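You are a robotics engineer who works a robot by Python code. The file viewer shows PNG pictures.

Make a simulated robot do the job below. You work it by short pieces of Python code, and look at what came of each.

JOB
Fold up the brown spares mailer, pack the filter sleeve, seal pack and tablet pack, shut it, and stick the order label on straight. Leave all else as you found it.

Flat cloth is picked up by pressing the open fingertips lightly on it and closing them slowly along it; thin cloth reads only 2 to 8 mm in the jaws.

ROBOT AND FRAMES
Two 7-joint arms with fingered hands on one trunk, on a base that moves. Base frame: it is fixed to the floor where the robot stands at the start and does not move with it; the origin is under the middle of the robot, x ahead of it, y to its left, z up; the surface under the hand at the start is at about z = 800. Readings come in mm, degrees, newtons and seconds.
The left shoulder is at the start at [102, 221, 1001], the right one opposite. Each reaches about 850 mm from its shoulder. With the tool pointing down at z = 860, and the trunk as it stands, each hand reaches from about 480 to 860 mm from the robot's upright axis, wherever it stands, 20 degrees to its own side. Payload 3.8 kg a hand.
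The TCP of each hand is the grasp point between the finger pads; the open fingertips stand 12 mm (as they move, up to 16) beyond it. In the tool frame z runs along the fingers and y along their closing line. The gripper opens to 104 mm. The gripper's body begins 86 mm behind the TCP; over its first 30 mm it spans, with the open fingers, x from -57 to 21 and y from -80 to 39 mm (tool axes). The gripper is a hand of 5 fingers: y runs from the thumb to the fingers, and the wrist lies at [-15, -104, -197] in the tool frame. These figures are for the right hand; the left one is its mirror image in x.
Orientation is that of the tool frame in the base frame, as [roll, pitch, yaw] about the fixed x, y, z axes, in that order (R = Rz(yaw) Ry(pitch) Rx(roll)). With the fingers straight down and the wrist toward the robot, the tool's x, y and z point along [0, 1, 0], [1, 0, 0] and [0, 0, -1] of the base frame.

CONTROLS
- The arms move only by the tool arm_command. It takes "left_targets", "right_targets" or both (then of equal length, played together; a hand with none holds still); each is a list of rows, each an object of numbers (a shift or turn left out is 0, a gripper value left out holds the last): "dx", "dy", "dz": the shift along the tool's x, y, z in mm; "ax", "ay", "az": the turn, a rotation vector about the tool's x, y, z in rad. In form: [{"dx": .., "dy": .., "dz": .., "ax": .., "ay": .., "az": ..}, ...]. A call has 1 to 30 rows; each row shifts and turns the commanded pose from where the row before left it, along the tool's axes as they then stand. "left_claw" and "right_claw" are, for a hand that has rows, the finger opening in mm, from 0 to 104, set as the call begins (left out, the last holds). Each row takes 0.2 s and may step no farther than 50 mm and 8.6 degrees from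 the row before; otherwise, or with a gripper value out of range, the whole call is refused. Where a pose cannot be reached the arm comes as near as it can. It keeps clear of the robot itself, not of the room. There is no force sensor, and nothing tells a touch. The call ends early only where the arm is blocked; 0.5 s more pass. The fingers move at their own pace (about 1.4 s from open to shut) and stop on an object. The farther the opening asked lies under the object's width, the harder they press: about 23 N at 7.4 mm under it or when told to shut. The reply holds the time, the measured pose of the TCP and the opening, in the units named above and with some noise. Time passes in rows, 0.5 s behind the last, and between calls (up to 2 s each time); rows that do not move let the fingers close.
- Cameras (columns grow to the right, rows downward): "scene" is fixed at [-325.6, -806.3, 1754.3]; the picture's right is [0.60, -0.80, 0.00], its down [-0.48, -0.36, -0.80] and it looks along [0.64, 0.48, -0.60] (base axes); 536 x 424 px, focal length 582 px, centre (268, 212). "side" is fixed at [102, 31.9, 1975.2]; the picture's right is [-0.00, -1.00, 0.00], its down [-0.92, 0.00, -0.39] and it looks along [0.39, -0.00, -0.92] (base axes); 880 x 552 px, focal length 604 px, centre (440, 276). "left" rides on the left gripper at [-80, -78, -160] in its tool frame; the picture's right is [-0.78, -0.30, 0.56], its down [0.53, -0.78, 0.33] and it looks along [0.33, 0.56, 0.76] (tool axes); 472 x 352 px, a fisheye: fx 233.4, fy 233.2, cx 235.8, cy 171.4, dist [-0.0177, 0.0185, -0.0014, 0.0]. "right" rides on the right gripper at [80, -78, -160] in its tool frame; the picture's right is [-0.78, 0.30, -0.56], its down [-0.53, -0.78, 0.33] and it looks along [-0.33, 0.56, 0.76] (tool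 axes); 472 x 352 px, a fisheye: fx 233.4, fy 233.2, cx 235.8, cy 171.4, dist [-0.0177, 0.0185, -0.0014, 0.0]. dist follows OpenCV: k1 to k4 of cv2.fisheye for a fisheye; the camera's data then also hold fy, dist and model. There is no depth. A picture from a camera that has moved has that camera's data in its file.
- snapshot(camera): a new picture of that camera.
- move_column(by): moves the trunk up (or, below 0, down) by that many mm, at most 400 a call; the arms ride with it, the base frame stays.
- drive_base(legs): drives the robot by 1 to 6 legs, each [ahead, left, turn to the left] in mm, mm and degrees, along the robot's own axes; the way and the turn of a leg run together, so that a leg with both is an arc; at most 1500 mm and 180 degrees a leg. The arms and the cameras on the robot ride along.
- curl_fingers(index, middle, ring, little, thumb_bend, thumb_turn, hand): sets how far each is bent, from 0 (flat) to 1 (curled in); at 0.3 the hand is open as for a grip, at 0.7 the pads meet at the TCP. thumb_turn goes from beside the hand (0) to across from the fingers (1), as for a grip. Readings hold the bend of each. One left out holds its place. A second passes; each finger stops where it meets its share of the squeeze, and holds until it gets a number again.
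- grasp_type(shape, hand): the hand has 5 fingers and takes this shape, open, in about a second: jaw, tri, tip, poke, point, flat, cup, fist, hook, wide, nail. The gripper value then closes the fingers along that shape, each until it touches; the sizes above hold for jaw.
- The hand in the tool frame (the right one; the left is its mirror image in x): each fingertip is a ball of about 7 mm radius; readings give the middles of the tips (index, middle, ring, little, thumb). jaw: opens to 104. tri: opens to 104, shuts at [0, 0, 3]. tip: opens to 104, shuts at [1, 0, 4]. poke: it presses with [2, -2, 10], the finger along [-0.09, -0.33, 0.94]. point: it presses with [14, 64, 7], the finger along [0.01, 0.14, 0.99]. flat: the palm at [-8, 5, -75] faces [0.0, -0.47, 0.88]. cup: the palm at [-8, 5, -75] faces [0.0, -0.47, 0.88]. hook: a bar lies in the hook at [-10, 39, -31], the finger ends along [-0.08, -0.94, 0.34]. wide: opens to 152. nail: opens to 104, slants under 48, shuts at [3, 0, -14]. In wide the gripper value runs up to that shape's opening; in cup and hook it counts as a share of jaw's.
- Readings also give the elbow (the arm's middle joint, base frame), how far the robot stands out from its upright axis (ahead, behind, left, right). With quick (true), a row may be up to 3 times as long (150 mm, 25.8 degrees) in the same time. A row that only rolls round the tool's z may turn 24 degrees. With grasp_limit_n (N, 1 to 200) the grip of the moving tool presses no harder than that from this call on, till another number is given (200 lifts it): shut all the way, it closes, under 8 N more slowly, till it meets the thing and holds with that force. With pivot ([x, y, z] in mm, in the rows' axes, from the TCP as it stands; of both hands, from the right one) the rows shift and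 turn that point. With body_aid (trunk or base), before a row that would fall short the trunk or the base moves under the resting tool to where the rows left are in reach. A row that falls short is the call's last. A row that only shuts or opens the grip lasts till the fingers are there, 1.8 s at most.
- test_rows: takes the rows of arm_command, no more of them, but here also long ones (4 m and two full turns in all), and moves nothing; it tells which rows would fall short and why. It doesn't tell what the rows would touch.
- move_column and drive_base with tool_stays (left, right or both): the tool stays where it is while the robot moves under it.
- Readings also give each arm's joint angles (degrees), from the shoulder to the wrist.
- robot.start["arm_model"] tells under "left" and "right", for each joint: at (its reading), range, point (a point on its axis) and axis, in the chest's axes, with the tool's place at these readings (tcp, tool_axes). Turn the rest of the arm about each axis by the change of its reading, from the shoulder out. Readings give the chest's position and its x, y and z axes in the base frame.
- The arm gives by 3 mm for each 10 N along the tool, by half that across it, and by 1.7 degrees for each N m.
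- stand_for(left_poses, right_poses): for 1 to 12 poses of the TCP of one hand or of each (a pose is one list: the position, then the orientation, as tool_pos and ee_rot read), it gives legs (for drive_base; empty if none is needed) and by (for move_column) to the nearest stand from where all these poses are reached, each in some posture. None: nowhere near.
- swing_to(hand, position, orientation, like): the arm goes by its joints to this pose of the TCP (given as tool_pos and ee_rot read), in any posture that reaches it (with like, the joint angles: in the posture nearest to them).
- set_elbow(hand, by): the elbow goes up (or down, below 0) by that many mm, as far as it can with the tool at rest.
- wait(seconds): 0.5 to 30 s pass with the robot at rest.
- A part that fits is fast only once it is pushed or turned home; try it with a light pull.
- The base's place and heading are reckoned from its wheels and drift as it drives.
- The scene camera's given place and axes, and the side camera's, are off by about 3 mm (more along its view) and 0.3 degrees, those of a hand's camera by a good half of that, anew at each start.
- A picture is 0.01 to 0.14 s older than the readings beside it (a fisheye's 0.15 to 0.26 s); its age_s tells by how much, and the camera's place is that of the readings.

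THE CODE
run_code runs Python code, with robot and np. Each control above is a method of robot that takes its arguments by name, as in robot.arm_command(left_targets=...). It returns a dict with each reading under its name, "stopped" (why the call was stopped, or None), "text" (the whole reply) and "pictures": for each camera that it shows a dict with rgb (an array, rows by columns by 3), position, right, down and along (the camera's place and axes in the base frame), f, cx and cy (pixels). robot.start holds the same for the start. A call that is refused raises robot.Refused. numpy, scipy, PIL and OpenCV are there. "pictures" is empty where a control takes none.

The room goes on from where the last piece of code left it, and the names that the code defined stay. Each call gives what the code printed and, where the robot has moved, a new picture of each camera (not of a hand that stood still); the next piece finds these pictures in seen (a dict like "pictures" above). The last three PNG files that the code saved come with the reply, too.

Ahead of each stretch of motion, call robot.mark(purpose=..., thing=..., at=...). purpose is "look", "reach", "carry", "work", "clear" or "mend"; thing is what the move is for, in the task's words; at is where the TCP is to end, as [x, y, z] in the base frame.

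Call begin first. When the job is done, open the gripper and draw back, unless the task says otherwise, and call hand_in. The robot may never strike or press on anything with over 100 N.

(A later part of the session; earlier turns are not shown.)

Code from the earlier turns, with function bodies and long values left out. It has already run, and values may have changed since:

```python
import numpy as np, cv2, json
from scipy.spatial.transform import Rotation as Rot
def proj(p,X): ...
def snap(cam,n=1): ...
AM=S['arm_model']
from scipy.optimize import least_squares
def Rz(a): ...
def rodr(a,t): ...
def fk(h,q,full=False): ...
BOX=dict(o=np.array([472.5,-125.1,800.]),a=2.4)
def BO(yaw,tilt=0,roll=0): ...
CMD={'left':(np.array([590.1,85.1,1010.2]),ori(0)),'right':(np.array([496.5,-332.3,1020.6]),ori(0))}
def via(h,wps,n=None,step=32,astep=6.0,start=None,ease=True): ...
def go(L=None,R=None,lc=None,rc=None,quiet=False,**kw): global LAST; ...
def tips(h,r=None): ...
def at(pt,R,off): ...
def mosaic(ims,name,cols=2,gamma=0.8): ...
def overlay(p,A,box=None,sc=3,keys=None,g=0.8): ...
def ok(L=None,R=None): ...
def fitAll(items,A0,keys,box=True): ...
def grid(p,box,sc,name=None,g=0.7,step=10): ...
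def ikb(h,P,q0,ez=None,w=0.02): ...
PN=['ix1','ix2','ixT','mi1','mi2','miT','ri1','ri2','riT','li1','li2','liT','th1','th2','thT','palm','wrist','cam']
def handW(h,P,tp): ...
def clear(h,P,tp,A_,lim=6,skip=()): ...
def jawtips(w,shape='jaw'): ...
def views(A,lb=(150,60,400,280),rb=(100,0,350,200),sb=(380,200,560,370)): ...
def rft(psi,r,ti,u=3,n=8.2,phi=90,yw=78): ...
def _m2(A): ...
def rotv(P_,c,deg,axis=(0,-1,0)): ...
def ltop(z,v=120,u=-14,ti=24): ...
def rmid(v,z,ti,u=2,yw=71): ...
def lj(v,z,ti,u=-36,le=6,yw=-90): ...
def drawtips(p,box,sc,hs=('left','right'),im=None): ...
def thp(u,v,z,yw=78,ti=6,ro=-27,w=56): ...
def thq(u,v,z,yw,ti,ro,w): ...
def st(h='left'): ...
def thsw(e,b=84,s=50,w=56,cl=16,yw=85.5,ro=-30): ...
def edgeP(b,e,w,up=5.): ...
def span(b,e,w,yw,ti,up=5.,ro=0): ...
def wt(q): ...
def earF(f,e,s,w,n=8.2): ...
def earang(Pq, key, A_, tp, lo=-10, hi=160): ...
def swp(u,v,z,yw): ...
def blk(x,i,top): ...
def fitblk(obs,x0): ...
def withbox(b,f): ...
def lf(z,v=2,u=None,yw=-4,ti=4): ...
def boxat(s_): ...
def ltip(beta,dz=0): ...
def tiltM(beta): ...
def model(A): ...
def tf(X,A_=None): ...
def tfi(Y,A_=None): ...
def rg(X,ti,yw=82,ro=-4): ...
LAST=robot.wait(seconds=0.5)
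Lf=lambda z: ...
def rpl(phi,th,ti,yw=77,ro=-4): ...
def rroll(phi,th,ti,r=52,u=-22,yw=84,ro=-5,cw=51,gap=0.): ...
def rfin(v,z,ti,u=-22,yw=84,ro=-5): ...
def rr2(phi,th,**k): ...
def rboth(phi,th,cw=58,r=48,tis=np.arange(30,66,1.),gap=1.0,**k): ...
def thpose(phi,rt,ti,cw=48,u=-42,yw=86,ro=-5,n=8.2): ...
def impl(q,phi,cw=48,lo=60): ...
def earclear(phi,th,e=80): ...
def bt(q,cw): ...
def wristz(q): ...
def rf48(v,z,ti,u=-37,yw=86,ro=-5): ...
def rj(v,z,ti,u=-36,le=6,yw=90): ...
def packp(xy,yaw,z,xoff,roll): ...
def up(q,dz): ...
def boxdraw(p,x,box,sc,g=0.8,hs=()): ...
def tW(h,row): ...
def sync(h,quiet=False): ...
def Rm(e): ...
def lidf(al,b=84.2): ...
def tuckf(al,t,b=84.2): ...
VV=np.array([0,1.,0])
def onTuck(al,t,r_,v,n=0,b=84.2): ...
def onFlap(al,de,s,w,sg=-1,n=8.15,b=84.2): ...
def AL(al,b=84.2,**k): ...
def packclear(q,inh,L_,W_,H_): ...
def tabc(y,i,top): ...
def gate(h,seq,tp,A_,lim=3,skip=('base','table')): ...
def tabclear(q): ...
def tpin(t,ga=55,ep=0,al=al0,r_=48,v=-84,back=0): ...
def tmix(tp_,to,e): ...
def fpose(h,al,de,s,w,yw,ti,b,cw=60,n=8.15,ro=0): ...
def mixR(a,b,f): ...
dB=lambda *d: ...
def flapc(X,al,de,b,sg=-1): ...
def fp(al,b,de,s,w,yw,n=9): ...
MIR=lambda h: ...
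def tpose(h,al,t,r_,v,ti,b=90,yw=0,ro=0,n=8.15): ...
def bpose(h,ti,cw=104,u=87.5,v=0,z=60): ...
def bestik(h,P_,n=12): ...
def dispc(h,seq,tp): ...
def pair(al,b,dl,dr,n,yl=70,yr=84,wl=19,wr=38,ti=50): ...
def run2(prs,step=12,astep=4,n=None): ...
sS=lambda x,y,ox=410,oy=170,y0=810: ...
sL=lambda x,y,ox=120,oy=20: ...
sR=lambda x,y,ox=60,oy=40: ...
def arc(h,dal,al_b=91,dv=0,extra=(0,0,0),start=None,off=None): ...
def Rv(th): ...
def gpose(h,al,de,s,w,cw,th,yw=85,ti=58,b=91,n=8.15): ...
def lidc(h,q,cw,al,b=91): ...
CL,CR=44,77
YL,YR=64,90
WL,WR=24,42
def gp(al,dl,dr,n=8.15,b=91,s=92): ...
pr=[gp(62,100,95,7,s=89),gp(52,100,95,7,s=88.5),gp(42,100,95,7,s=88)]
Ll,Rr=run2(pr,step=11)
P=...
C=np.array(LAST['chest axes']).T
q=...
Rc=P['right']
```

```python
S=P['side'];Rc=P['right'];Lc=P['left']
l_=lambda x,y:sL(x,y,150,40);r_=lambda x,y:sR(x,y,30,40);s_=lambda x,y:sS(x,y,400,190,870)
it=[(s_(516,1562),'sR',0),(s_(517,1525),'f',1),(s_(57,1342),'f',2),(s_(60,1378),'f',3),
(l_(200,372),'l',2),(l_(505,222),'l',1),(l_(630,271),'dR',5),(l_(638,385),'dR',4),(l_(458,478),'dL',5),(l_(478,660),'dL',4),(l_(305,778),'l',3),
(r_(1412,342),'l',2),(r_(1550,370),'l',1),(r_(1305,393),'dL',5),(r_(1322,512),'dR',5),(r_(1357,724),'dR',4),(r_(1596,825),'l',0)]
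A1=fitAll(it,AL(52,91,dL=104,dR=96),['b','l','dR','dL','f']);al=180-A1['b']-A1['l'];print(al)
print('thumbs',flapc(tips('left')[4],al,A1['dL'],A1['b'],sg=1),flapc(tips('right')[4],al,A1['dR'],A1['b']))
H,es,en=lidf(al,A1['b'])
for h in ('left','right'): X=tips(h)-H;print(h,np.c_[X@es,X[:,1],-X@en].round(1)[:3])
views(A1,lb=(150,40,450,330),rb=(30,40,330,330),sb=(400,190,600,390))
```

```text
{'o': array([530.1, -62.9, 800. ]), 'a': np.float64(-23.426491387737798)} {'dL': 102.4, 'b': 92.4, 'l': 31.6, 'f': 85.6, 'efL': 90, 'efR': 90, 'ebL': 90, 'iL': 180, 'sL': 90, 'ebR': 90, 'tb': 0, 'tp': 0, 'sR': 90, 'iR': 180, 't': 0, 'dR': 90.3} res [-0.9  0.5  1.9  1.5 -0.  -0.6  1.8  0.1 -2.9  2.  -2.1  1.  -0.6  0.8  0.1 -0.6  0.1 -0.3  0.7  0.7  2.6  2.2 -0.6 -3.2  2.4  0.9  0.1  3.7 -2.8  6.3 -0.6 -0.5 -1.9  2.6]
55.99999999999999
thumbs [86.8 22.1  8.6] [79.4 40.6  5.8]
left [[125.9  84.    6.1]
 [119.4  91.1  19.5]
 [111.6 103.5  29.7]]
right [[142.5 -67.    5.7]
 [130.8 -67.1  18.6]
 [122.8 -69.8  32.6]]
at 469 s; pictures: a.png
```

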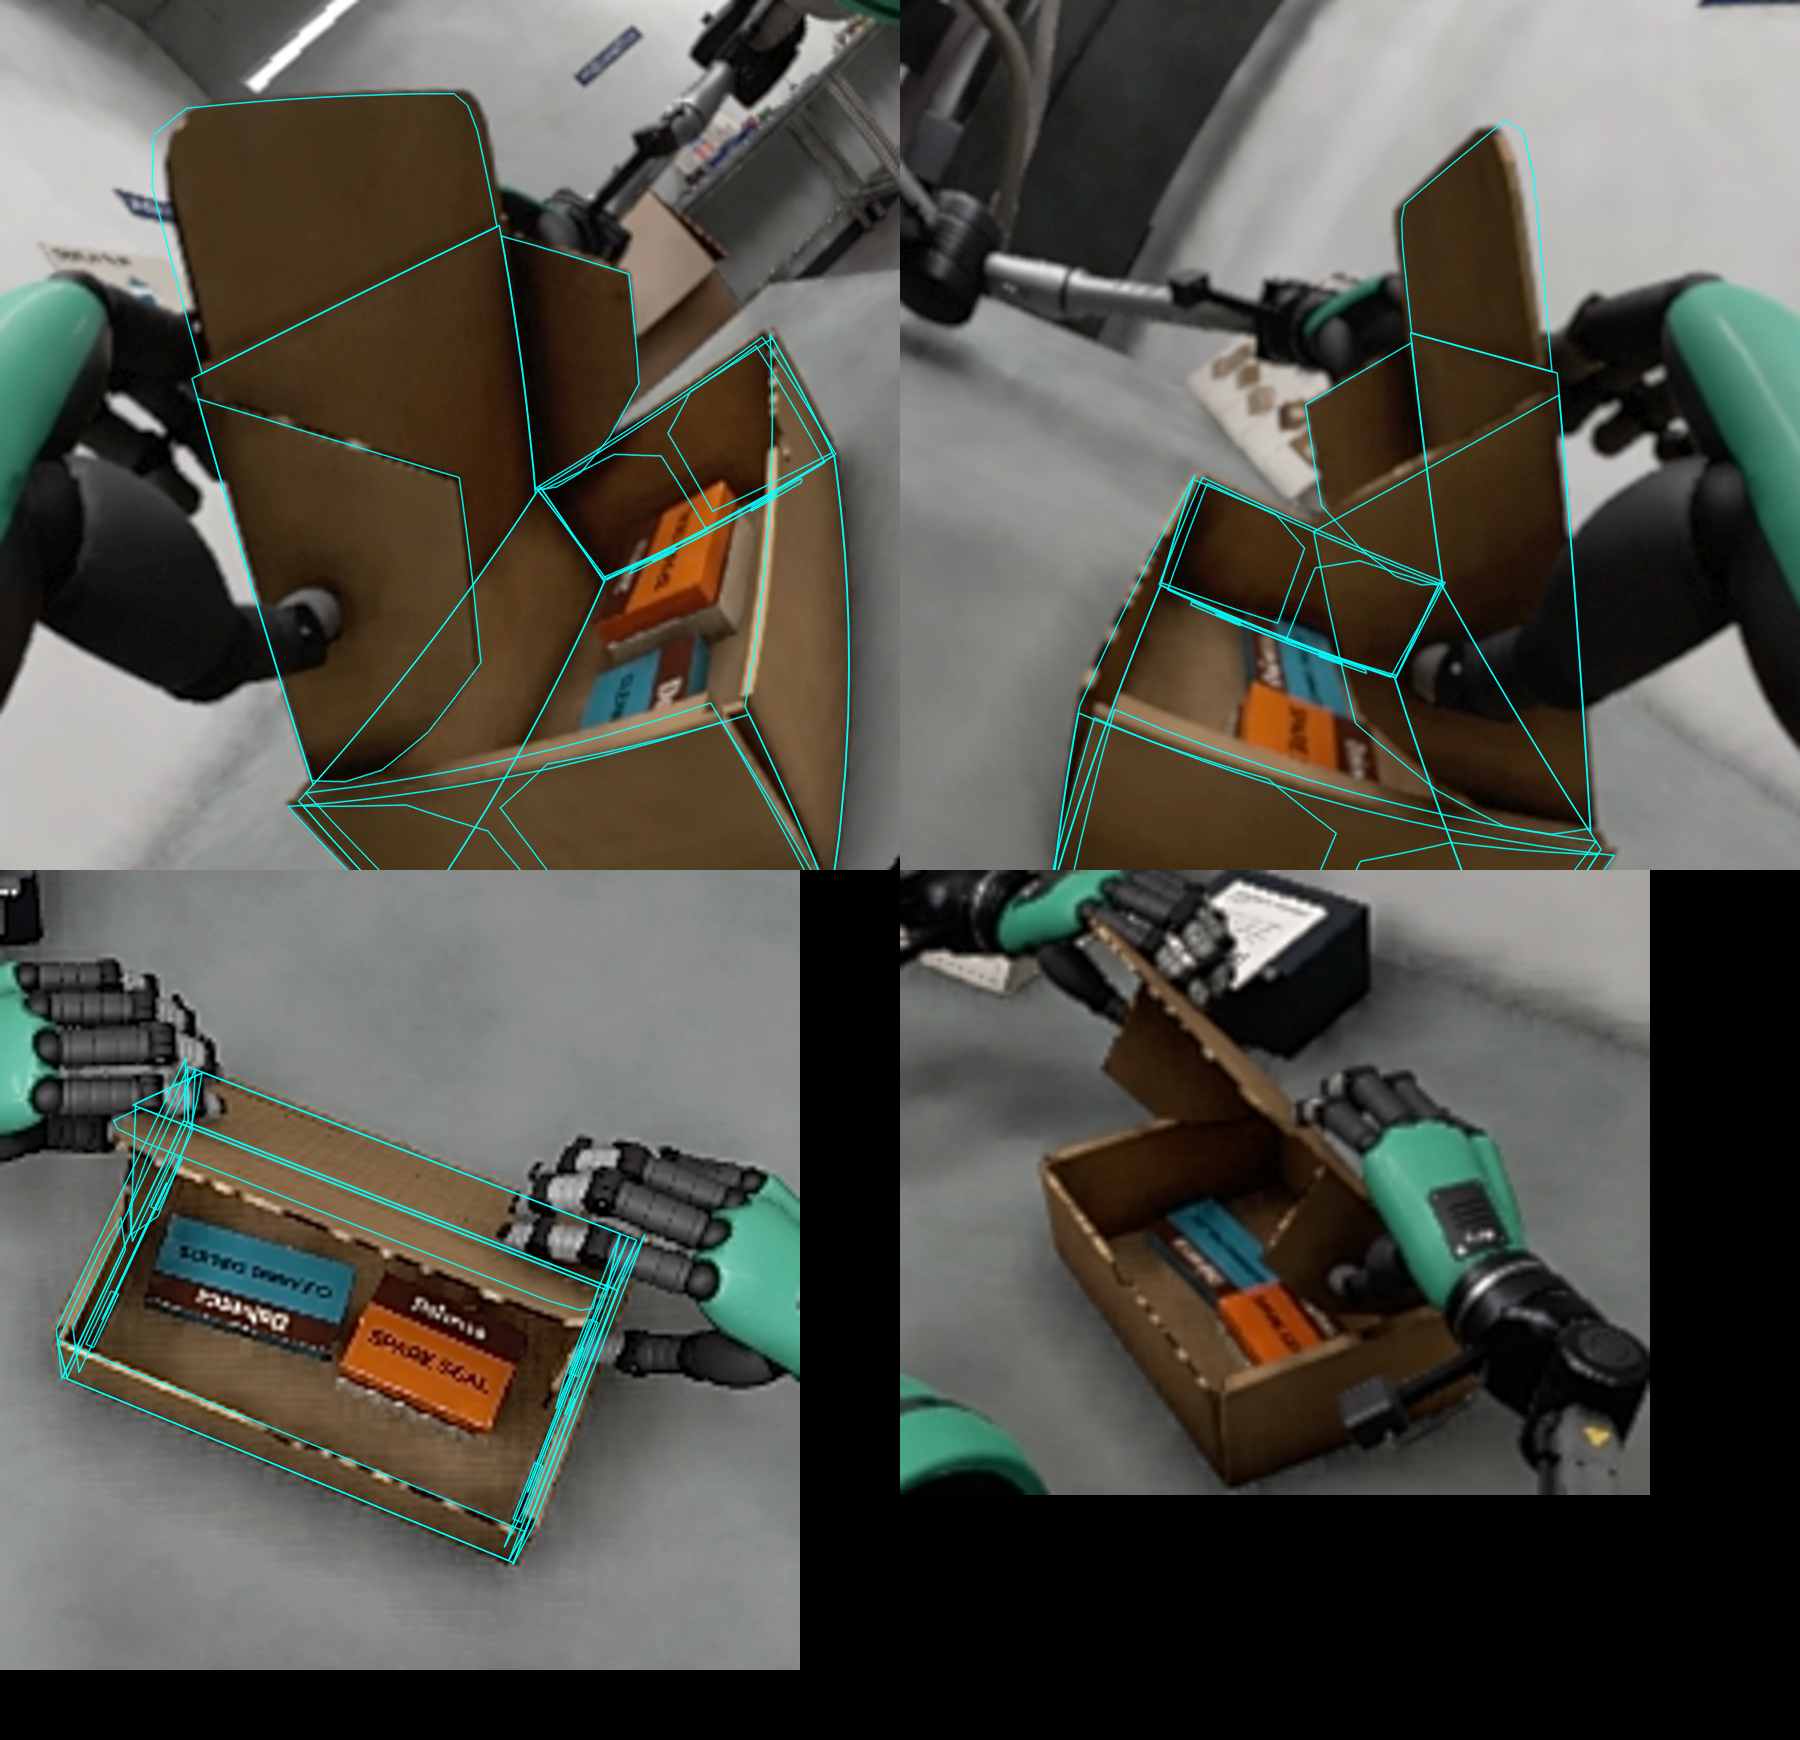

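```python
def ikq(h,P_,q0,j=None,val=None):
    cp=np.array(LAST['chest position']);C=np.array(LAST['chest axes']).T
    lo,hi=np.array(AM[h]['range']).T;pc=C.T@(P_[0]-cp);Rc_=C.T@P_[1];q0=np.clip(np.array(q0,float),lo+0.5,hi-0.5)
    def res(q):
        pos,Rt,pts,axs=fk(h,q,True);e=np.r_[pc-pos,200*Rot.from_matrix(Rc_@Rt.T).as_rotvec(),0.01*(q-q0)]
        return np.r_[e,0.3*(q[j]-val)] if j is not None else e
    s=least_squares(res,q0,bounds=(lo,hi));pos,Rt,pts,axs=fk(h,s.x,True)
    return s.x,np.linalg.norm(s.fun[:6]),C@pts[3]+cp
o0,a0=BOX['o'].copy(),BOX['a'];al0=54.5
def rigid(h,dal,o,a,dv=0,ds=0,fr=1.):
    q=CMD[h];H,es,en=lidf(al0,92);Q=rodr(np.array([0,1.,0]),np.radians(-dal));Qf=rodr(np.array([0,1.,0]),np.radians(-dal*fr))
    off=jawtips(CL if h=='left' else CR)[0]*MIR(h)
    X=Rz(-a0)@(q[0]+q[1]@off-o0);Y=H+Q@(X-H+ds*es)+dv*VV
    return at(np.array([*o,800.])+Rz(a)@Y,Rz(a)@Qf@Rz(-a0)@q[1],off)
oN=np.array([688,-112.]);aN=-22.
steps=[(0.15,1.5),(0.4,4),(0.7,9),(0.92,14.5),(1,19)]
pr=[tuple(rigid(h,d,o0[:2]+f_*(oN-o0[:2]),a0+f_*(aN-a0),dv=(-0.7 if h=='left' else 0.7),ds=-d/15) for h in ('left','right')) for f_,d in steps]
ql=np.array(LAST['left_joint angles']);qr=np.array(LAST['right_joint angles'])
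for (a,b_),(f_,d) in zip(pr,steps):
    ql,e,el=ikq('left',a,ql,4,146);qr,e2,er=ikb('right',b_,qr)
    low=[(PN[nm[np.argmin(X[:,2]-r_)]],round((X[:,2]-r_).min())) for X,r_,nm in (handW('left',a,jawtips(CL)),handW('right',b_,jawtips(CR)))]
    print(al0-d,ql.round(0),round(e,1),el.round(0),'|',qr.round(0),round(e2,1),er.round(0),low)
Ll,Rr=run2(pr,step=16);print(len(Ll),ok(Ll,Rr),dispc('left',Ll,jawtips(CL)))
BOX['o']=np.array([*oN,800.]);BOX['a']=aN
for h,q,cw in (('left',Ll[-1],CL),('right',Rr[-1],CR)): print(h,clear(h,q,jawtips(cw),AL(al0-19,92,dL=100,dR=93),15)[:9])
BOX['o'],BOX['a']=o0,a0
```

```text
53.0 [ 73.  36. -43.  83. 146. -57. -82.] 0.0 [314. 378. 878.] | [-17.  99.  26. 117.  25.  39.  71.] 0.0 [ 155. -508. 1034.] [('wrist', 921), ('thT', 908)]
50.5 [ 78.  30. -44.  71. 146. -61. -87.] 0.0 [337. 348. 885.] | [-26. 107.  32. 107.  32.  46.  64.] 0.0 [ 189. -496. 1058.] [('wrist', 914), ('thT', 904)]
45.5 [ 82.  21. -44.  54. 146. -68. -97.] 0.0 [361. 305. 898.] | [-35. 115.  37.  96.  37.  52.  58.] 0.0 [ 226. -479. 1068.] [('cam', 898), ('thT', 897)]
40.0 [  88.   12.  -42.   35.  146.  -76. -108.] 0.0 [379. 261. 920.] | [-41. 120.  39.  87.  38.  57.  53.] 0.0 [ 252. -464. 1067.] [('cam', 874), ('thT', 888)]
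35.5 [  92.    7.  -41.   22.  146.  -82. -117.] 0.0 [386. 235. 938.] | [-43. 122.  41.  84.  38.  59.  48.] 0.0 [ 260. -460. 1064.] [('cam', 855), ('thT', 881)]
11 True 5
left [(-1.2, 'dL', 'thT'), (2.5, 'l', 'ixT'), (3.3, 't', 'ix2'), (3.6, 't', 'ix1'), (4.3, 'l', 'ix2'), (6.2, 'l', 'ix1'), (7.6, 'dL', 'ix2'), (7.7, 't', 'ixT'), (10.1, 'dL', 'ix1')]
right [(-1.0, 'dR', 'thT'), (0.8, 'l', 'ixT'), (5.2, 't', 'ixT'), (7.8, 'iR', 'thT'), (8.9, 'sR', 'thT'), (9.6, 't', 'ix2'), (9.7, 'l', 'ix2'), (13.2, 'l', 'miT'), (14.4, 't', 'ix1')]
at 469 s; pictures: scene, side
```

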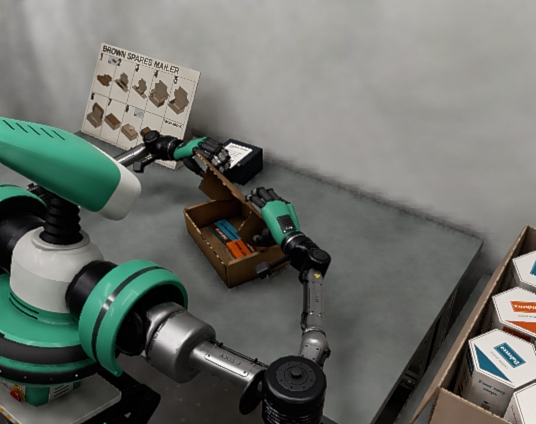

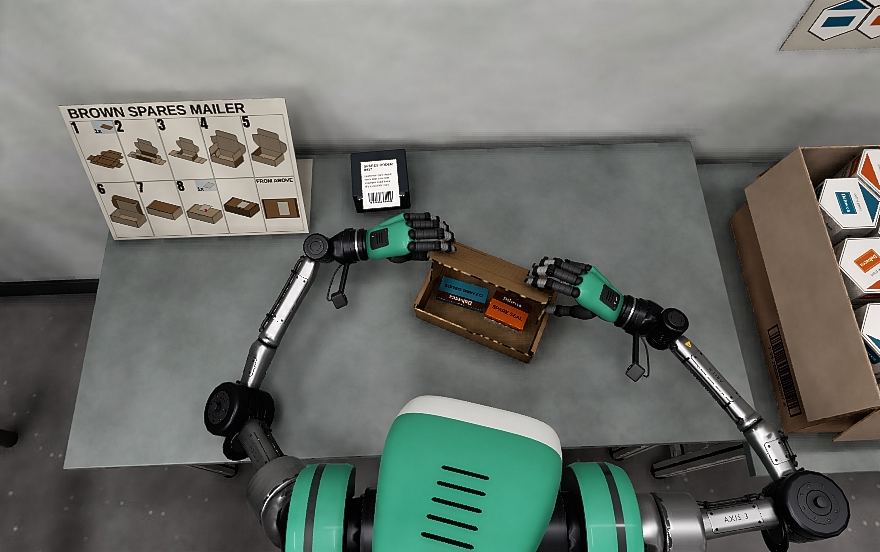

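```python
oN=np.array([680,-128.]);aN=-21.
steps=[(0.15,1),(0.4,3),(0.7,7),(0.92,11.5),(1,14.5)]
pr=[tuple(rigid(h,d,o0[:2]+f_*(oN-o0[:2]),a0+f_*(aN-a0),dv=(-0.7 if h=='left' else 0.7),ds=-d/15,fr=(0.7 if h=='left' else 1)) for h in ('left','right')) for f_,d in steps]
ql=np.array(LAST['left_joint angles']);qr=np.array(LAST['right_joint angles'])
for (a,b_),(f_,d) in zip(pr,steps):
    ql,e,el=ikq('left',a,ql,4,146);qr,e2,er=ikb('right',b_,qr)
    print(al0-d,ql.round(0),round(e,1),el.round(0),'|',qr.round(0),round(e2,1),er.round(0))
Ll,Rr=run2(pr,step=16);good=ok(Ll,Rr);dc=dispc('left',Ll,jawtips(CL));print(len(Ll),good,dc)
if good and dc>20:
    robot.mark(purpose='work',thing='lid of the brown spares mailer (lower it, slide the box out to make room for the tuck flap)',at=[float(x) for x in Ll[-1][0]])
    r=go(Ll,Rr);BOX['o']=np.array([*oN,800.]);BOX['a']=aN;st('left');st('right')
    P={c:snap(c,2) for c in ['left','right','side','scene']}
    mosaic([overlay(P['left'],AL(40,92,dL=102,dR=93),(150,40,450,330),3),overlay(P['right'],AL(40,92,dL=102,dR=93),(30,40,330,330),3),overlay(P['side'],AL(40,92,dL=102,dR=93),(430,130,630,330),4),overlay(P['scene'],AL(40,92,dL=102,dR=93),(220,120,380,280),5)],'a.png',gamma=0.9)
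```

```text
53.5 [ 74.  37. -44.  83. 146. -56. -81.] 0.0 [315. 379. 880.] | [-16.  98.  26. 116.  24.  40.  72.] 0.0 [ 153. -509. 1033.]
51.5 [ 78.  31. -46.  73. 146. -59. -85.] 0.0 [336. 351. 888.] | [-25. 107.  31. 107.  31.  47.  66.] 0.0 [ 186. -497. 1057.]
47.5 [ 83.  22. -46.  58. 146. -63. -92.] 0.0 [359. 311. 899.] | [-33. 115.  35.  94.  36.  55.  61.] 0.0 [ 223. -480. 1069.]
43.0 [ 86.  15. -46.  44. 146. -68. -99.] 0.0 [374. 276. 913.] | [-39. 120.  38.  85.  37.  61.  57.] 0.0 [ 249. -466. 1068.]
40.0 [  88.   12.  -45.   38.  146.  -70. -103.] 0.0 [378. 261. 919.] | [-42. 121.  39.  81.  38.  63.  55.] 0.0 [ 258. -461. 1066.]
11 True 28
t 472.0 stopped: None
  left box [149.4 102.9 137.1] err [-0.5  1.3 -1.3] rot err [ 0.1  0.  -0.2] w 42.9 q [  86   10  -38   38  139  -72 -102] elb [377 256 910]
  right box [150.4 -95.  137.8] err [-0.8  0.   2.3] rot err [-0.1  0.  -0. ] w 77.8 q [-40 122  36  82  40  63  54] elb [ 257 -456 1075]
left idx [-13.3  84.8 158.1] mid [  0.9  91.9 162.7] ring [ 13.7 104.3 164.3] th [ -8.2 116.7 110.8] bend [0.54, 0.54, 0.58, 0.58, 0.52, 1.0]
right idx [-27.9 -66.8 173.6] mid [-11.1 -66.9 174.7] ring [  4.1 -69.5 179.9] th [ -11.8 -117.2   96.3] bend [0.4, 0.41, 0.4, 0.41, 0.4, 0.99]
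at 472 s; pictures: scene, right, left, side, a.png
```

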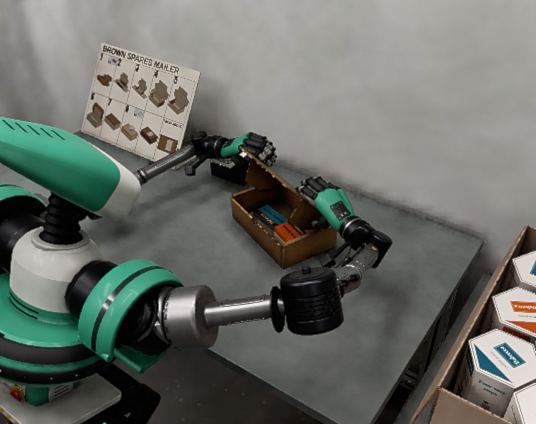

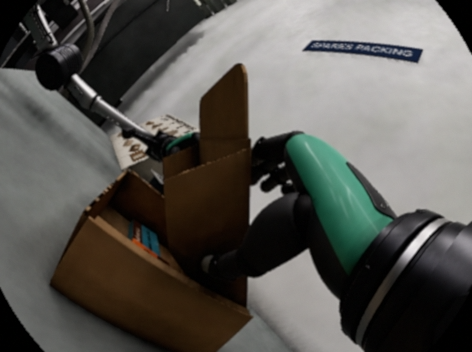

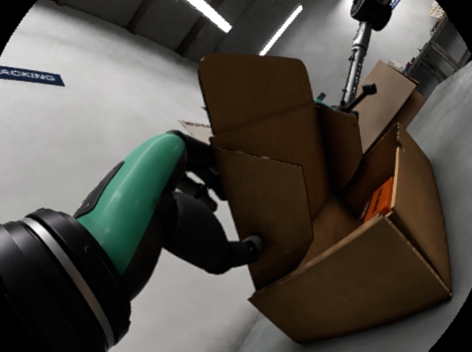

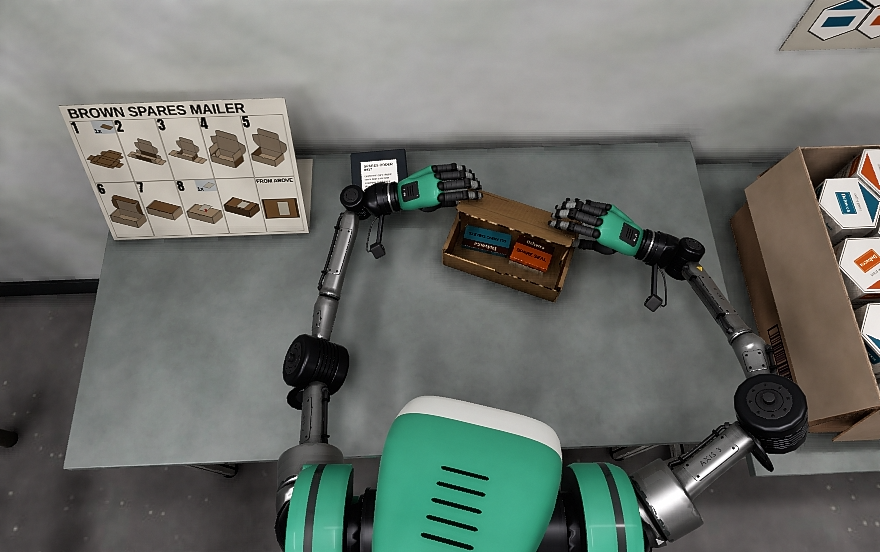

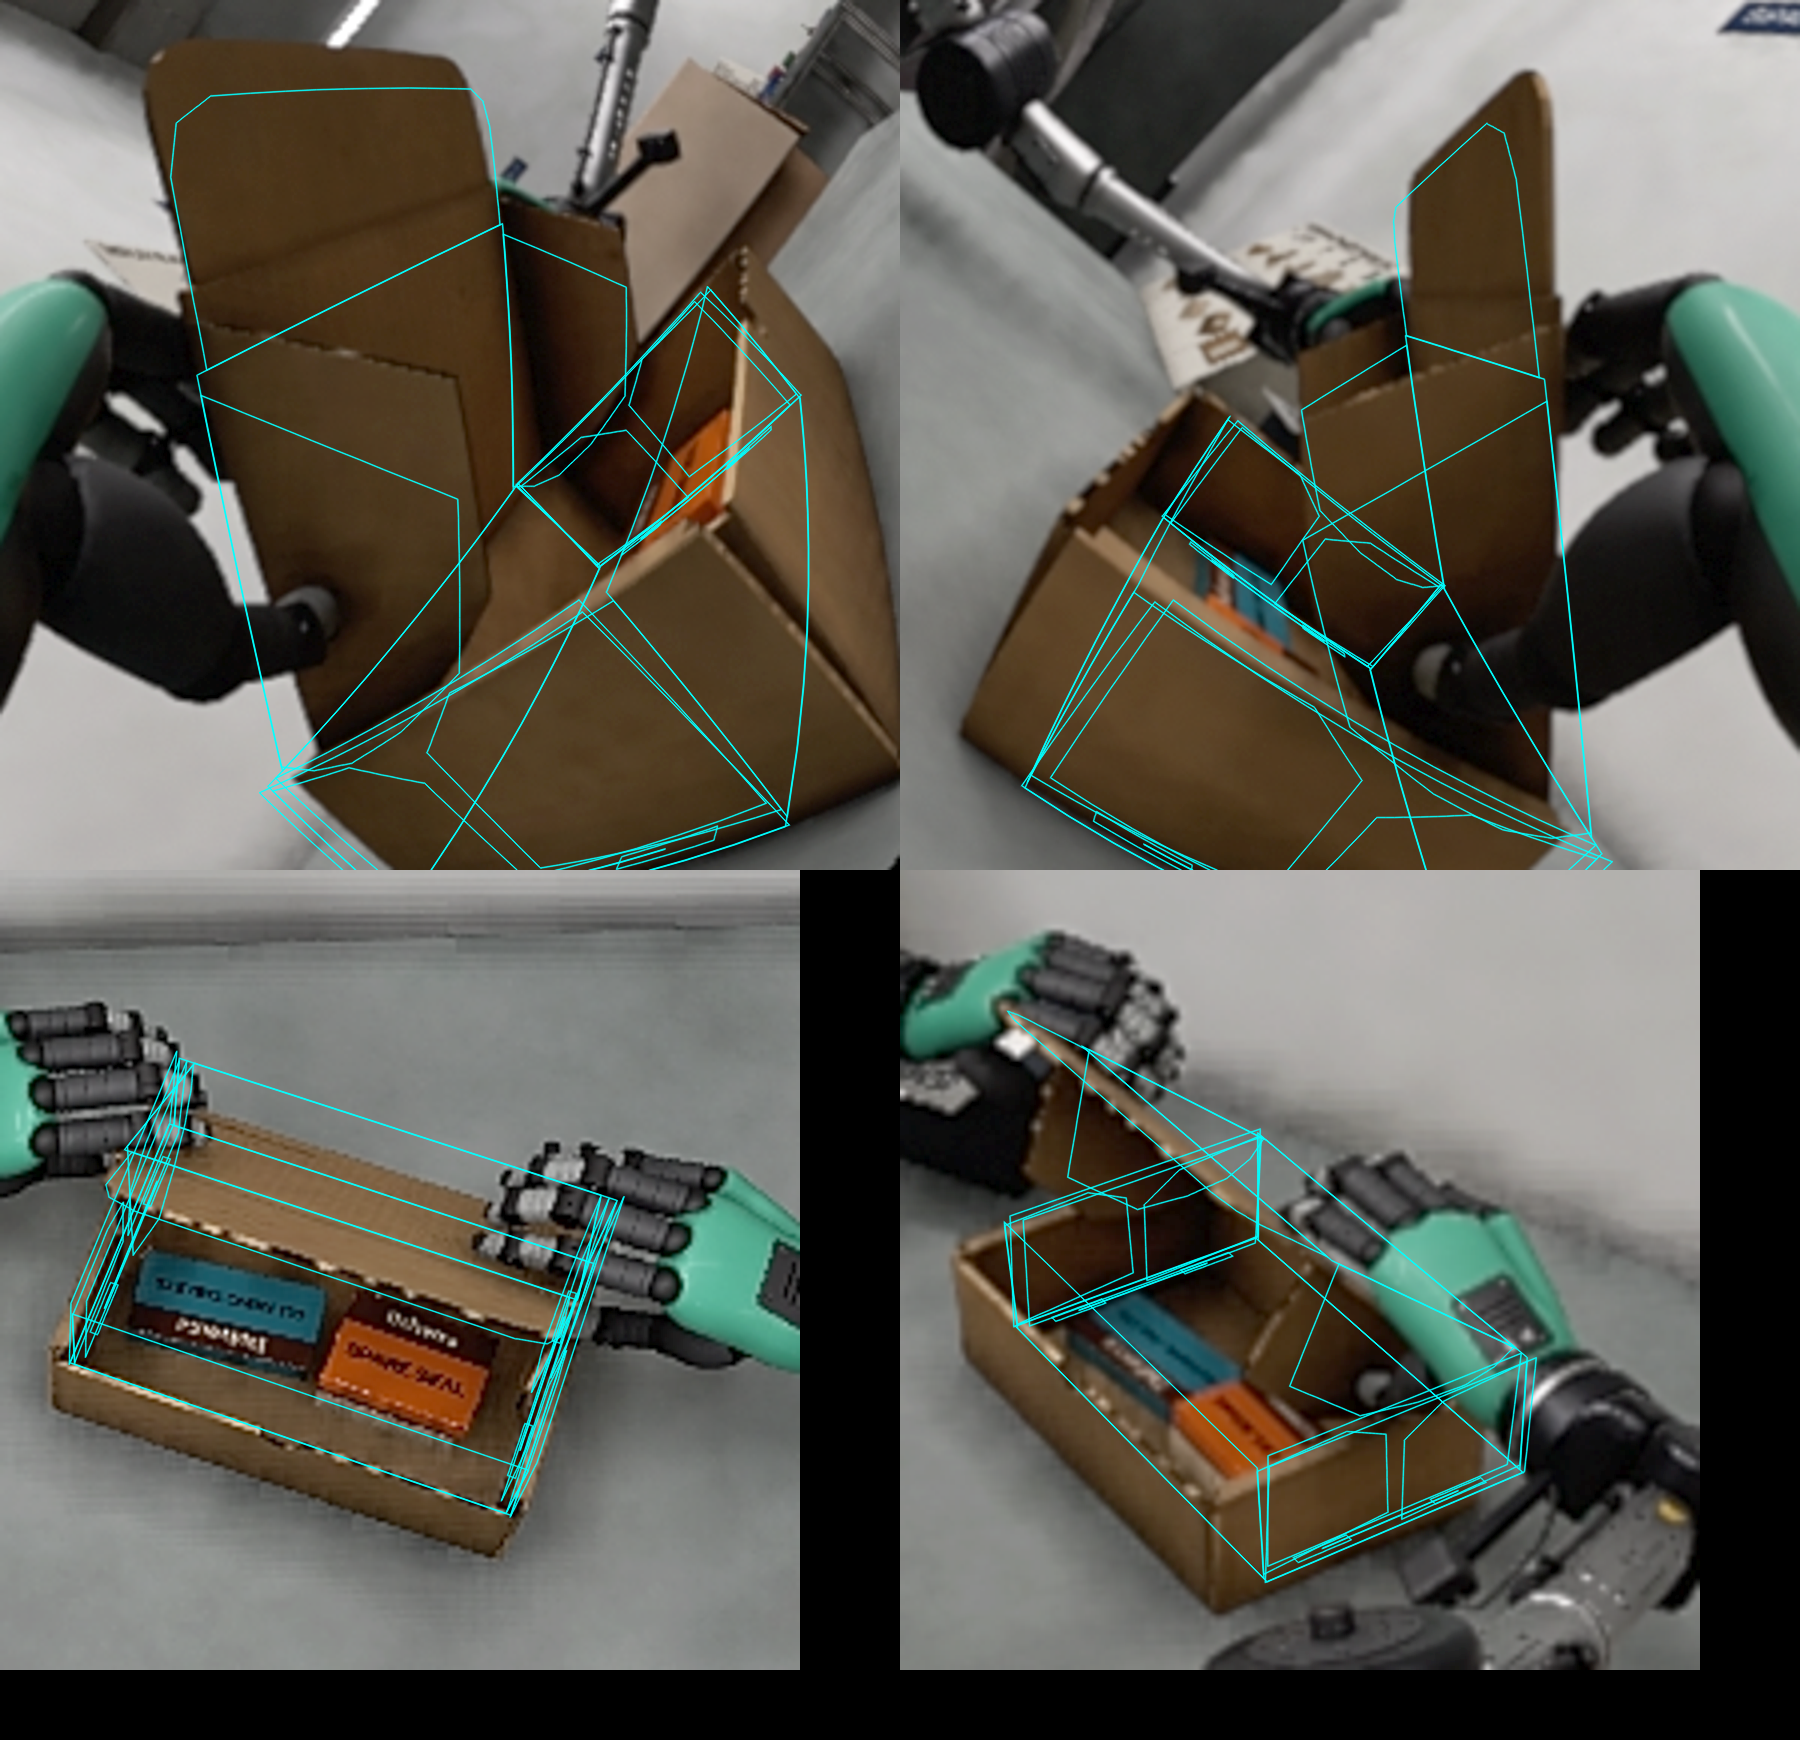

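```python
S=P['side'];Rc=P['right'];Lc=P['left'];Sc=P['scene']
s_=lambda x,y:sS(x,y,430,130,870);c_=lambda x,y:(Sc,220+(x-900)/5,120+(y-870)/5)
it=[(s_(498,1556),'sR',0),(s_(499,1515),'f',1),(s_(50,1357),'f',2),(s_(52,1403),'f',3),(c_(1215,1612),'sR',0),(c_(960,1357),'f',3),(c_(952,1250),'f',2),
(l_(182,292),'l',2),(l_(494,181),'l',1),(l_(620,228),'dR',5),(l_(456,377),'dL',5),(l_(490,595),'dL',4),(l_(318,748),'l',3),(l_(725,512),'f',2),(l_(745,250),'f',1),
(r_(1411,296),'l',2),(r_(1558,297),'l',1),(r_(1298,352),'dL',5),(r_(1302,417),'dR',5),(r_(1549,800),'l',0),(r_(962,733),'sR',0),(r_(1062,510),'f',1),(r_(1193,393),'f',2)]
A1=fitAll(it,AL(48,91,dL=104,dR=96),['b','l','dR','dL','f']);al=180-A1['b']-A1['l'];print(al)
print('thumbs',flapc(tips('left')[4],al,A1['dL'],A1['b'],sg=1),flapc(tips('right')[4],al,A1['dR'],A1['b']))
H,es,en=lidf(al,A1['b'])
for h in ('left','right'): X=tips(h)-H;print(h,np.c_[X@es,X[:,1],-X@en].round(1)[:3])
def views2(A_,lb=(150,40,450,330),rb=(30,40,330,330),sb=(430,130,630,330),cb=(220,120,380,280)):
    mosaic([overlay(P['left'],A_,lb,3),overlay(P['right'],A_,rb,3),overlay(P['side'],A_,sb,4),overlay(P['scene'],A_,cb,5)],'a.png',gamma=0.9)
views2(A1)
```

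```text
{'o': array([ 658.2, -118.1,  800. ]), 'a': np.float64(-20.3560841987477)} {'dL': 102.1, 'b': 95.8, 'l': 35.7, 'f': 83.0, 'efL': 90, 'efR': 90, 'ebL': 90, 'iL': 180, 'sL': 90, 'ebR': 90, 'tb': 0, 'tp': 0, 'sR': 90, 'iR': 180, 't': 0, 'dR': 99.6} res [-0.4 -0.5  3.4 -0.2  0.4  0.8  1.2  0.2  0.5  0.1  1.6 -0.  -0.6  0.4 -4.2  0.9 -1.5  1.8 -0.8  0.6 -1.2 -0.5 -0.1 -0.2 -0.9  2.9 -2.4 -0.7 -1.7 -0.4 -2.   0.1 -2.3  0.4 -2.4  0.1 -5.2 -0.1 -6.
  2.4 -3.2  0.4 -3.2  1.6 -0.4 -3.2]
48.5
thumbs [64.4 14.9  6.7] [57.7 28.6 12. ]
left [[103.4  83.3  11.3]
 [ 97.5  90.2  25.1]
 [ 90.  102.5  35.8]]
right [[125.8 -68.2   9.4]
 [115.6 -68.4  22.6]
 [109.4 -71.3  37.5]]
at 472 s; pictures: a.png
```

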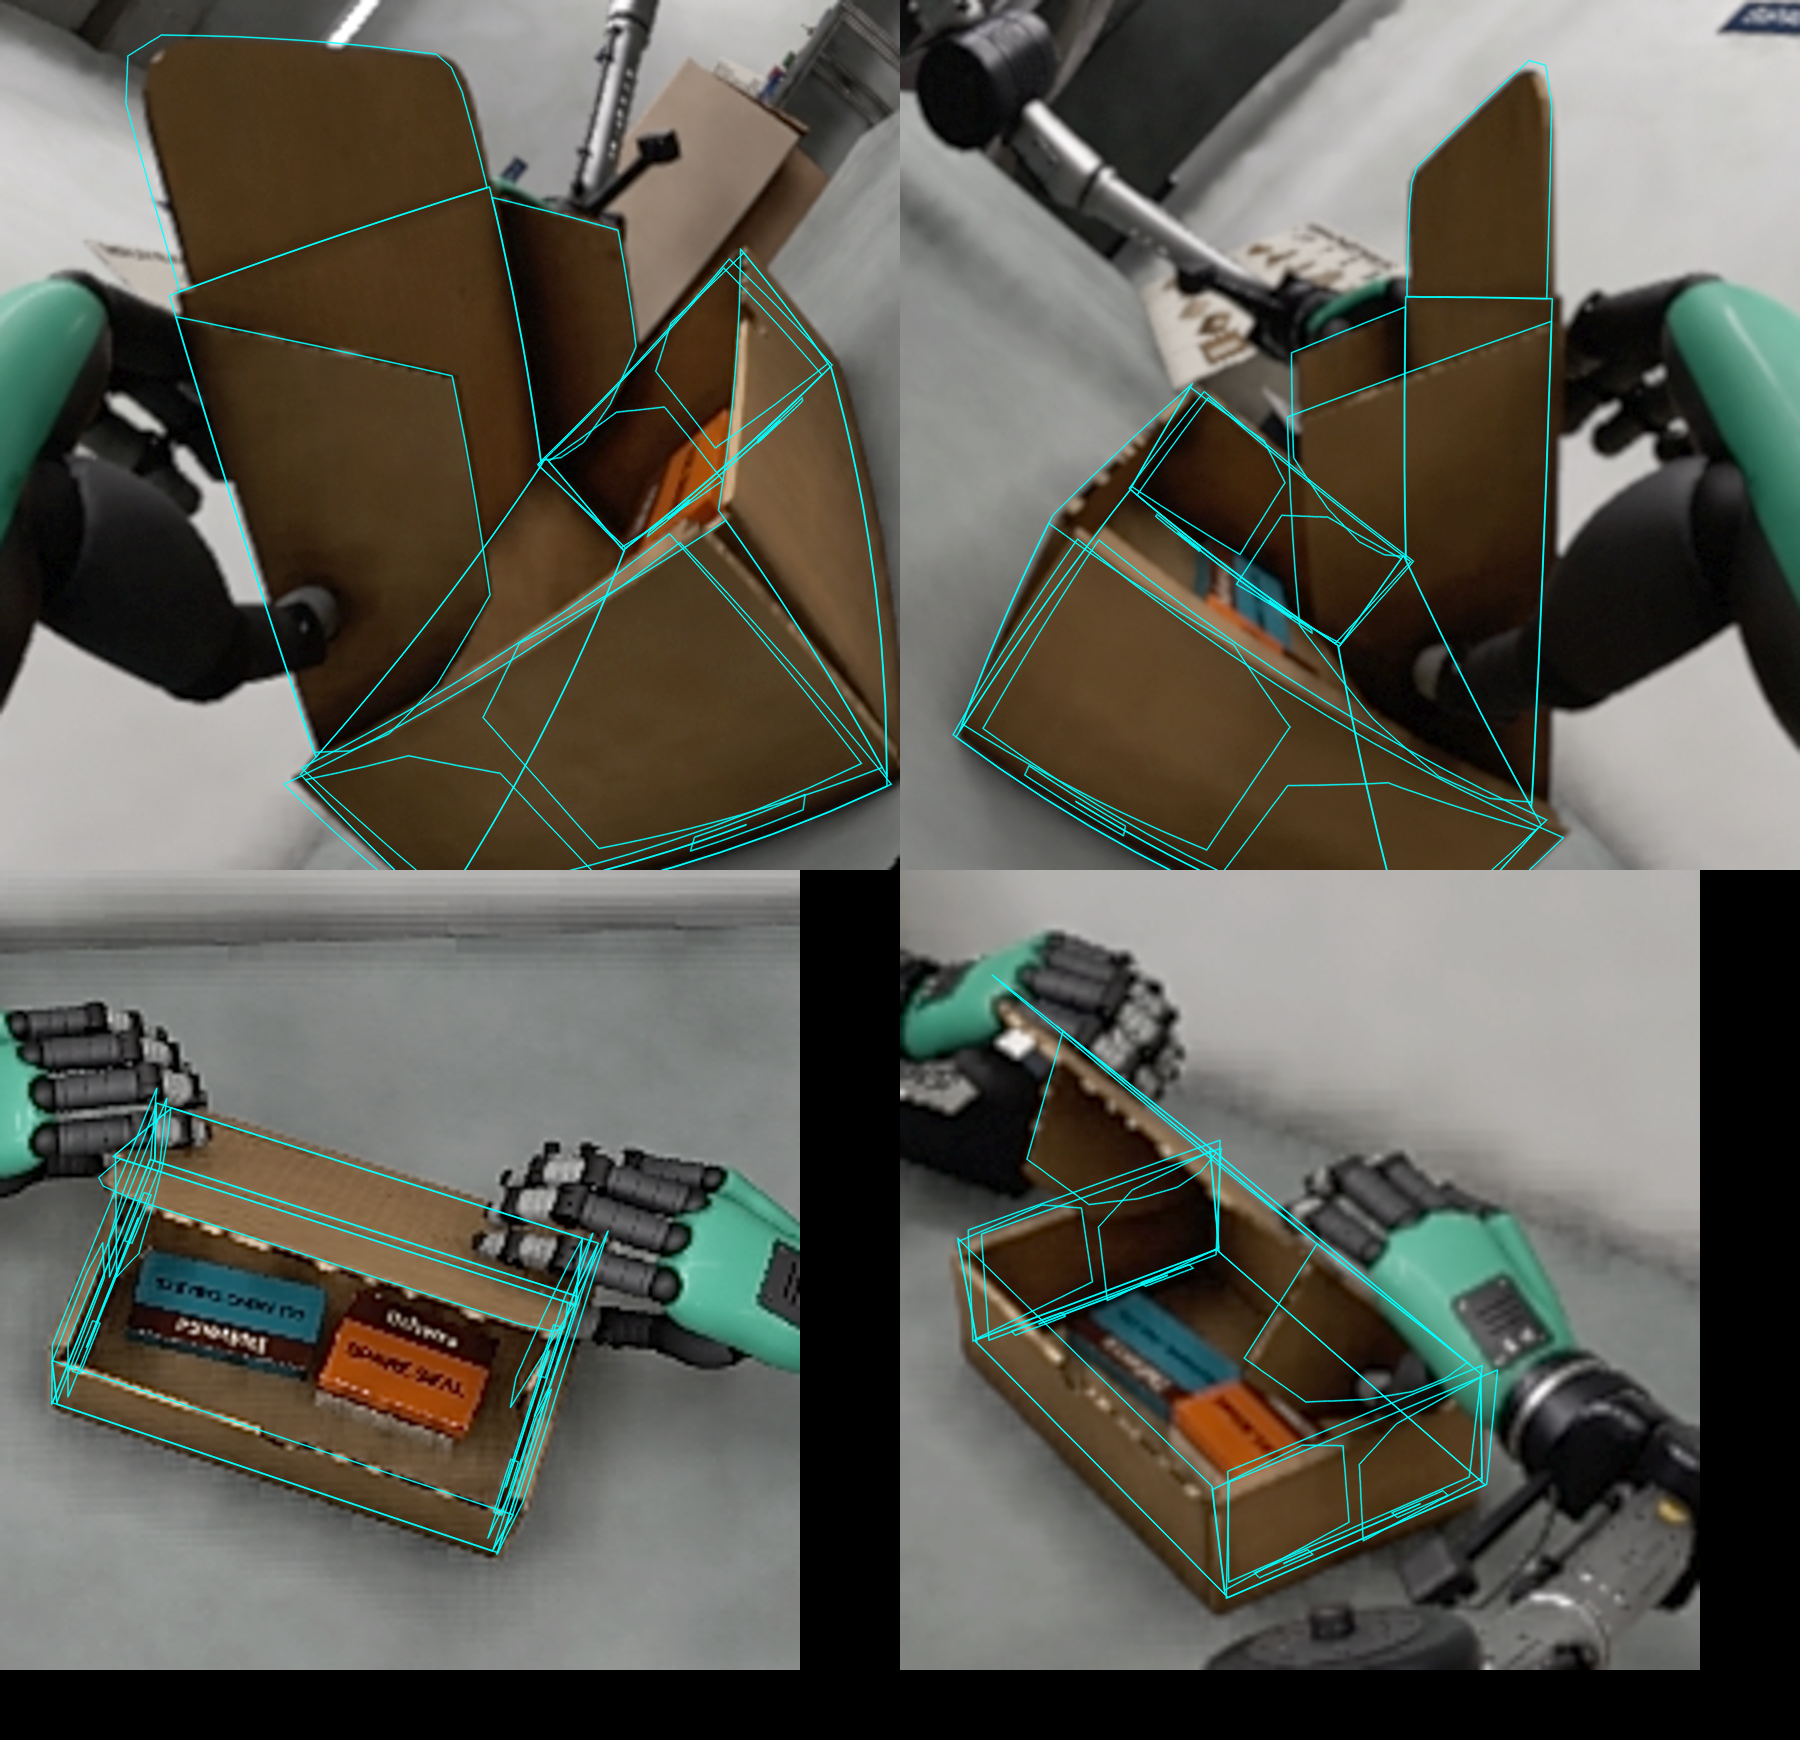

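```python
BOX['o']=np.array([657.5,-118.6,800]);BOX['a']=-20.4
sync('left',True);sync('right',True)
o0,a0=BOX['o'].copy(),BOX['a'];al0=48.5
pr=[tuple(rigid(h,d,o0[:2],a0,fr=0.8) for h in ('left','right')) for d in (4,8,11.5)]
Ll,Rr=run2(pr,step=9)
A=AL(37,93,dL=95,dR=93,f=84.5)
for h,q,cw in (('left',Ll[-1],CL),('right',Rr[-1],CR)): print(h,clear(h,q,jawtips(cw),A,12)[:7])
e=Ll[-1];Lrel=via('left',[(e[0]+dB(1,14,6),e[1]),(e[0]+dB(-4,38,24),e[1]),(e[0]+dB(-20,52,45),mixR(e[1],BO(0,0),0.1))],start=e,step=22)
Rrel=via('right',[(Rr[-1][0]+dB(0,-2.5,0),Rr[-1][1])],start=Rr[-1],n=2)
ql=np.array(LAST['left_joint angles'])
for q in Ll+Lrel: ql,er,el=ikq('left',q,ql,4,139);print(el.round(0),round(er,1),clear('left',q,jawtips(CL),A,12)[:2])
print(ok(Ll+Lrel,Rr+Rrel),dispc('left',Ll+Lrel,jawtips(CL)))
```

```text
left [(-3.9, 'dL', 'thT'), (2.1, 'dL', 'ix1'), (2.1, 'l', 'ix1'), (3.0, 'dL', 'ix2'), (3.0, 'l', 'ix2'), (3.9, 'l', 'ixT'), (5.4, 't', 'ix1')]
right [(-1.8, 'l', 'ixT'), (-0.5, 'dR', 'thT'), (0.5, 'iR', 'thT'), (1.7, 'sR', 'thT'), (5.5, 'l', 'ix2'), (9.0, 'dR', 'ix1'), (9.0, 'l', 'ix1')]
[374. 257. 906.] 0.0 [(-4.8, 'dL', 'thT'), (-0.4, 'l', 'thT')]
[370. 258. 896.] 0.0 [(-4.3, 'dL', 'thT'), (5.8, 'l', 'thT')]
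[368. 259. 890.] 0.0 [(-3.9, 'dL', 'thT'), (2.1, 'dL', 'ix1')]
[371. 259. 898.] 0.0 [(7.0, 'dL', 'thT'), (8.3, 'l', 'ixT')]
[373. 264. 905.] 0.0 []
[370. 279. 904.] 0.0 []
[358. 307. 895.] 0.0 []
[351. 325. 893.] 0.0 []
True 11
at 472 s; pictures: scene, side
```

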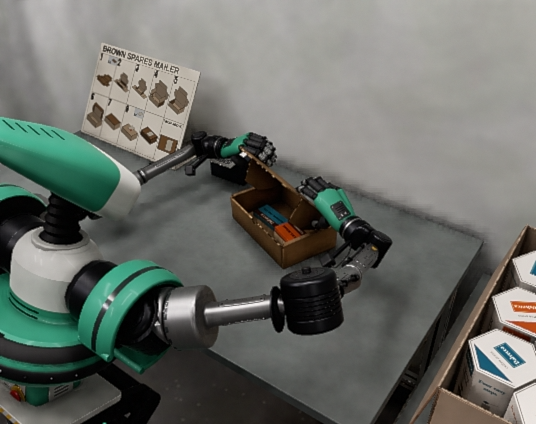

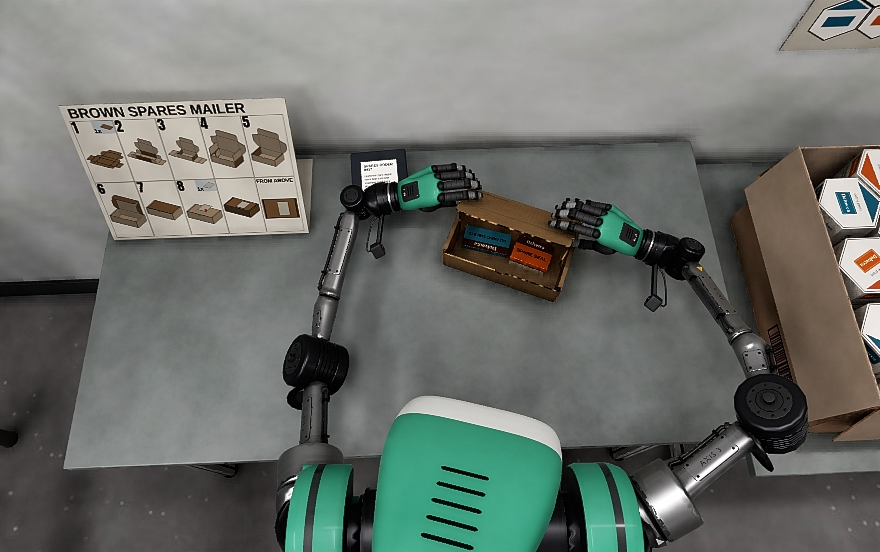

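```python
pr=[tuple(rigid(h,d,o0[:2],a0,fr=0.8) for h in ('left','right')) for d in (3.5,7,9.5)]
Ll,Rr=run2(pr,step=8)
A=AL(39,93,dL=90,dR=90,f=84.5)
e=Ll[-1];Lrel=via('left',[(e[0]+dB(0,11,8),e[1]),(e[0]+dB(-10,28,32),mixR(e[1],BO(0,0),0.05)),(e[0]+dB(-30,38,58),mixR(e[1],BO(0,0),0.15))],start=e,step=22)
Rrel=via('right',[(Rr[-1][0]+dB(0,-2.5,0),Rr[-1][1])],start=Rr[-1],n=2)
ql=np.array(LAST['left_joint angles'])
for q in Ll+Lrel: ql,er,el=ikq('left',q,ql,4,139);print(el.round(0),round(er,1),dispc('left',[q],jawtips(CL)),clear('left',q,jawtips(CL),A,15)[:2])
good=ok(Ll+Lrel,Rr+Rrel) and dispc('left',Ll+Lrel,jawtips(CL))>=15;print(good)
if good:
    robot.mark(purpose='work',thing='lid of the brown spares mailer (dust flaps inside)',at=[float(x) for x in Ll[-1][0]])
    r=go(Ll+Lrel,Rr+Rrel);st('left');st('right')
    P={c:snap(c,3) for c in ['left','right','side','scene']};views2(A,lb=(150,40,472,352))
```

```text
[375. 256. 907.] 0.0 24 [(-5.5, 'dL', 'thT'), (1.2, 'l', 'thT')]
[371. 258. 899.] 0.0 18 [(-5.5, 'dL', 'thT'), (6.2, 'l', 'thT')]
[369. 259. 893.] 0.0 14 [(-5.5, 'dL', 'thT'), (1.8, 'dL', 'ix1')]
[371. 260. 900.] 0.0 17 [(4.4, 'dL', 'thT'), (9.4, 'l', 'thT')]
[366. 279. 896.] 0.0 37 []
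[358. 305. 894.] 0.0 67 []
[349. 332. 897.] 0.0 93 []
[343. 351. 903.] 0.0 103 []
False
at 472 s; pictures: scene, side
```

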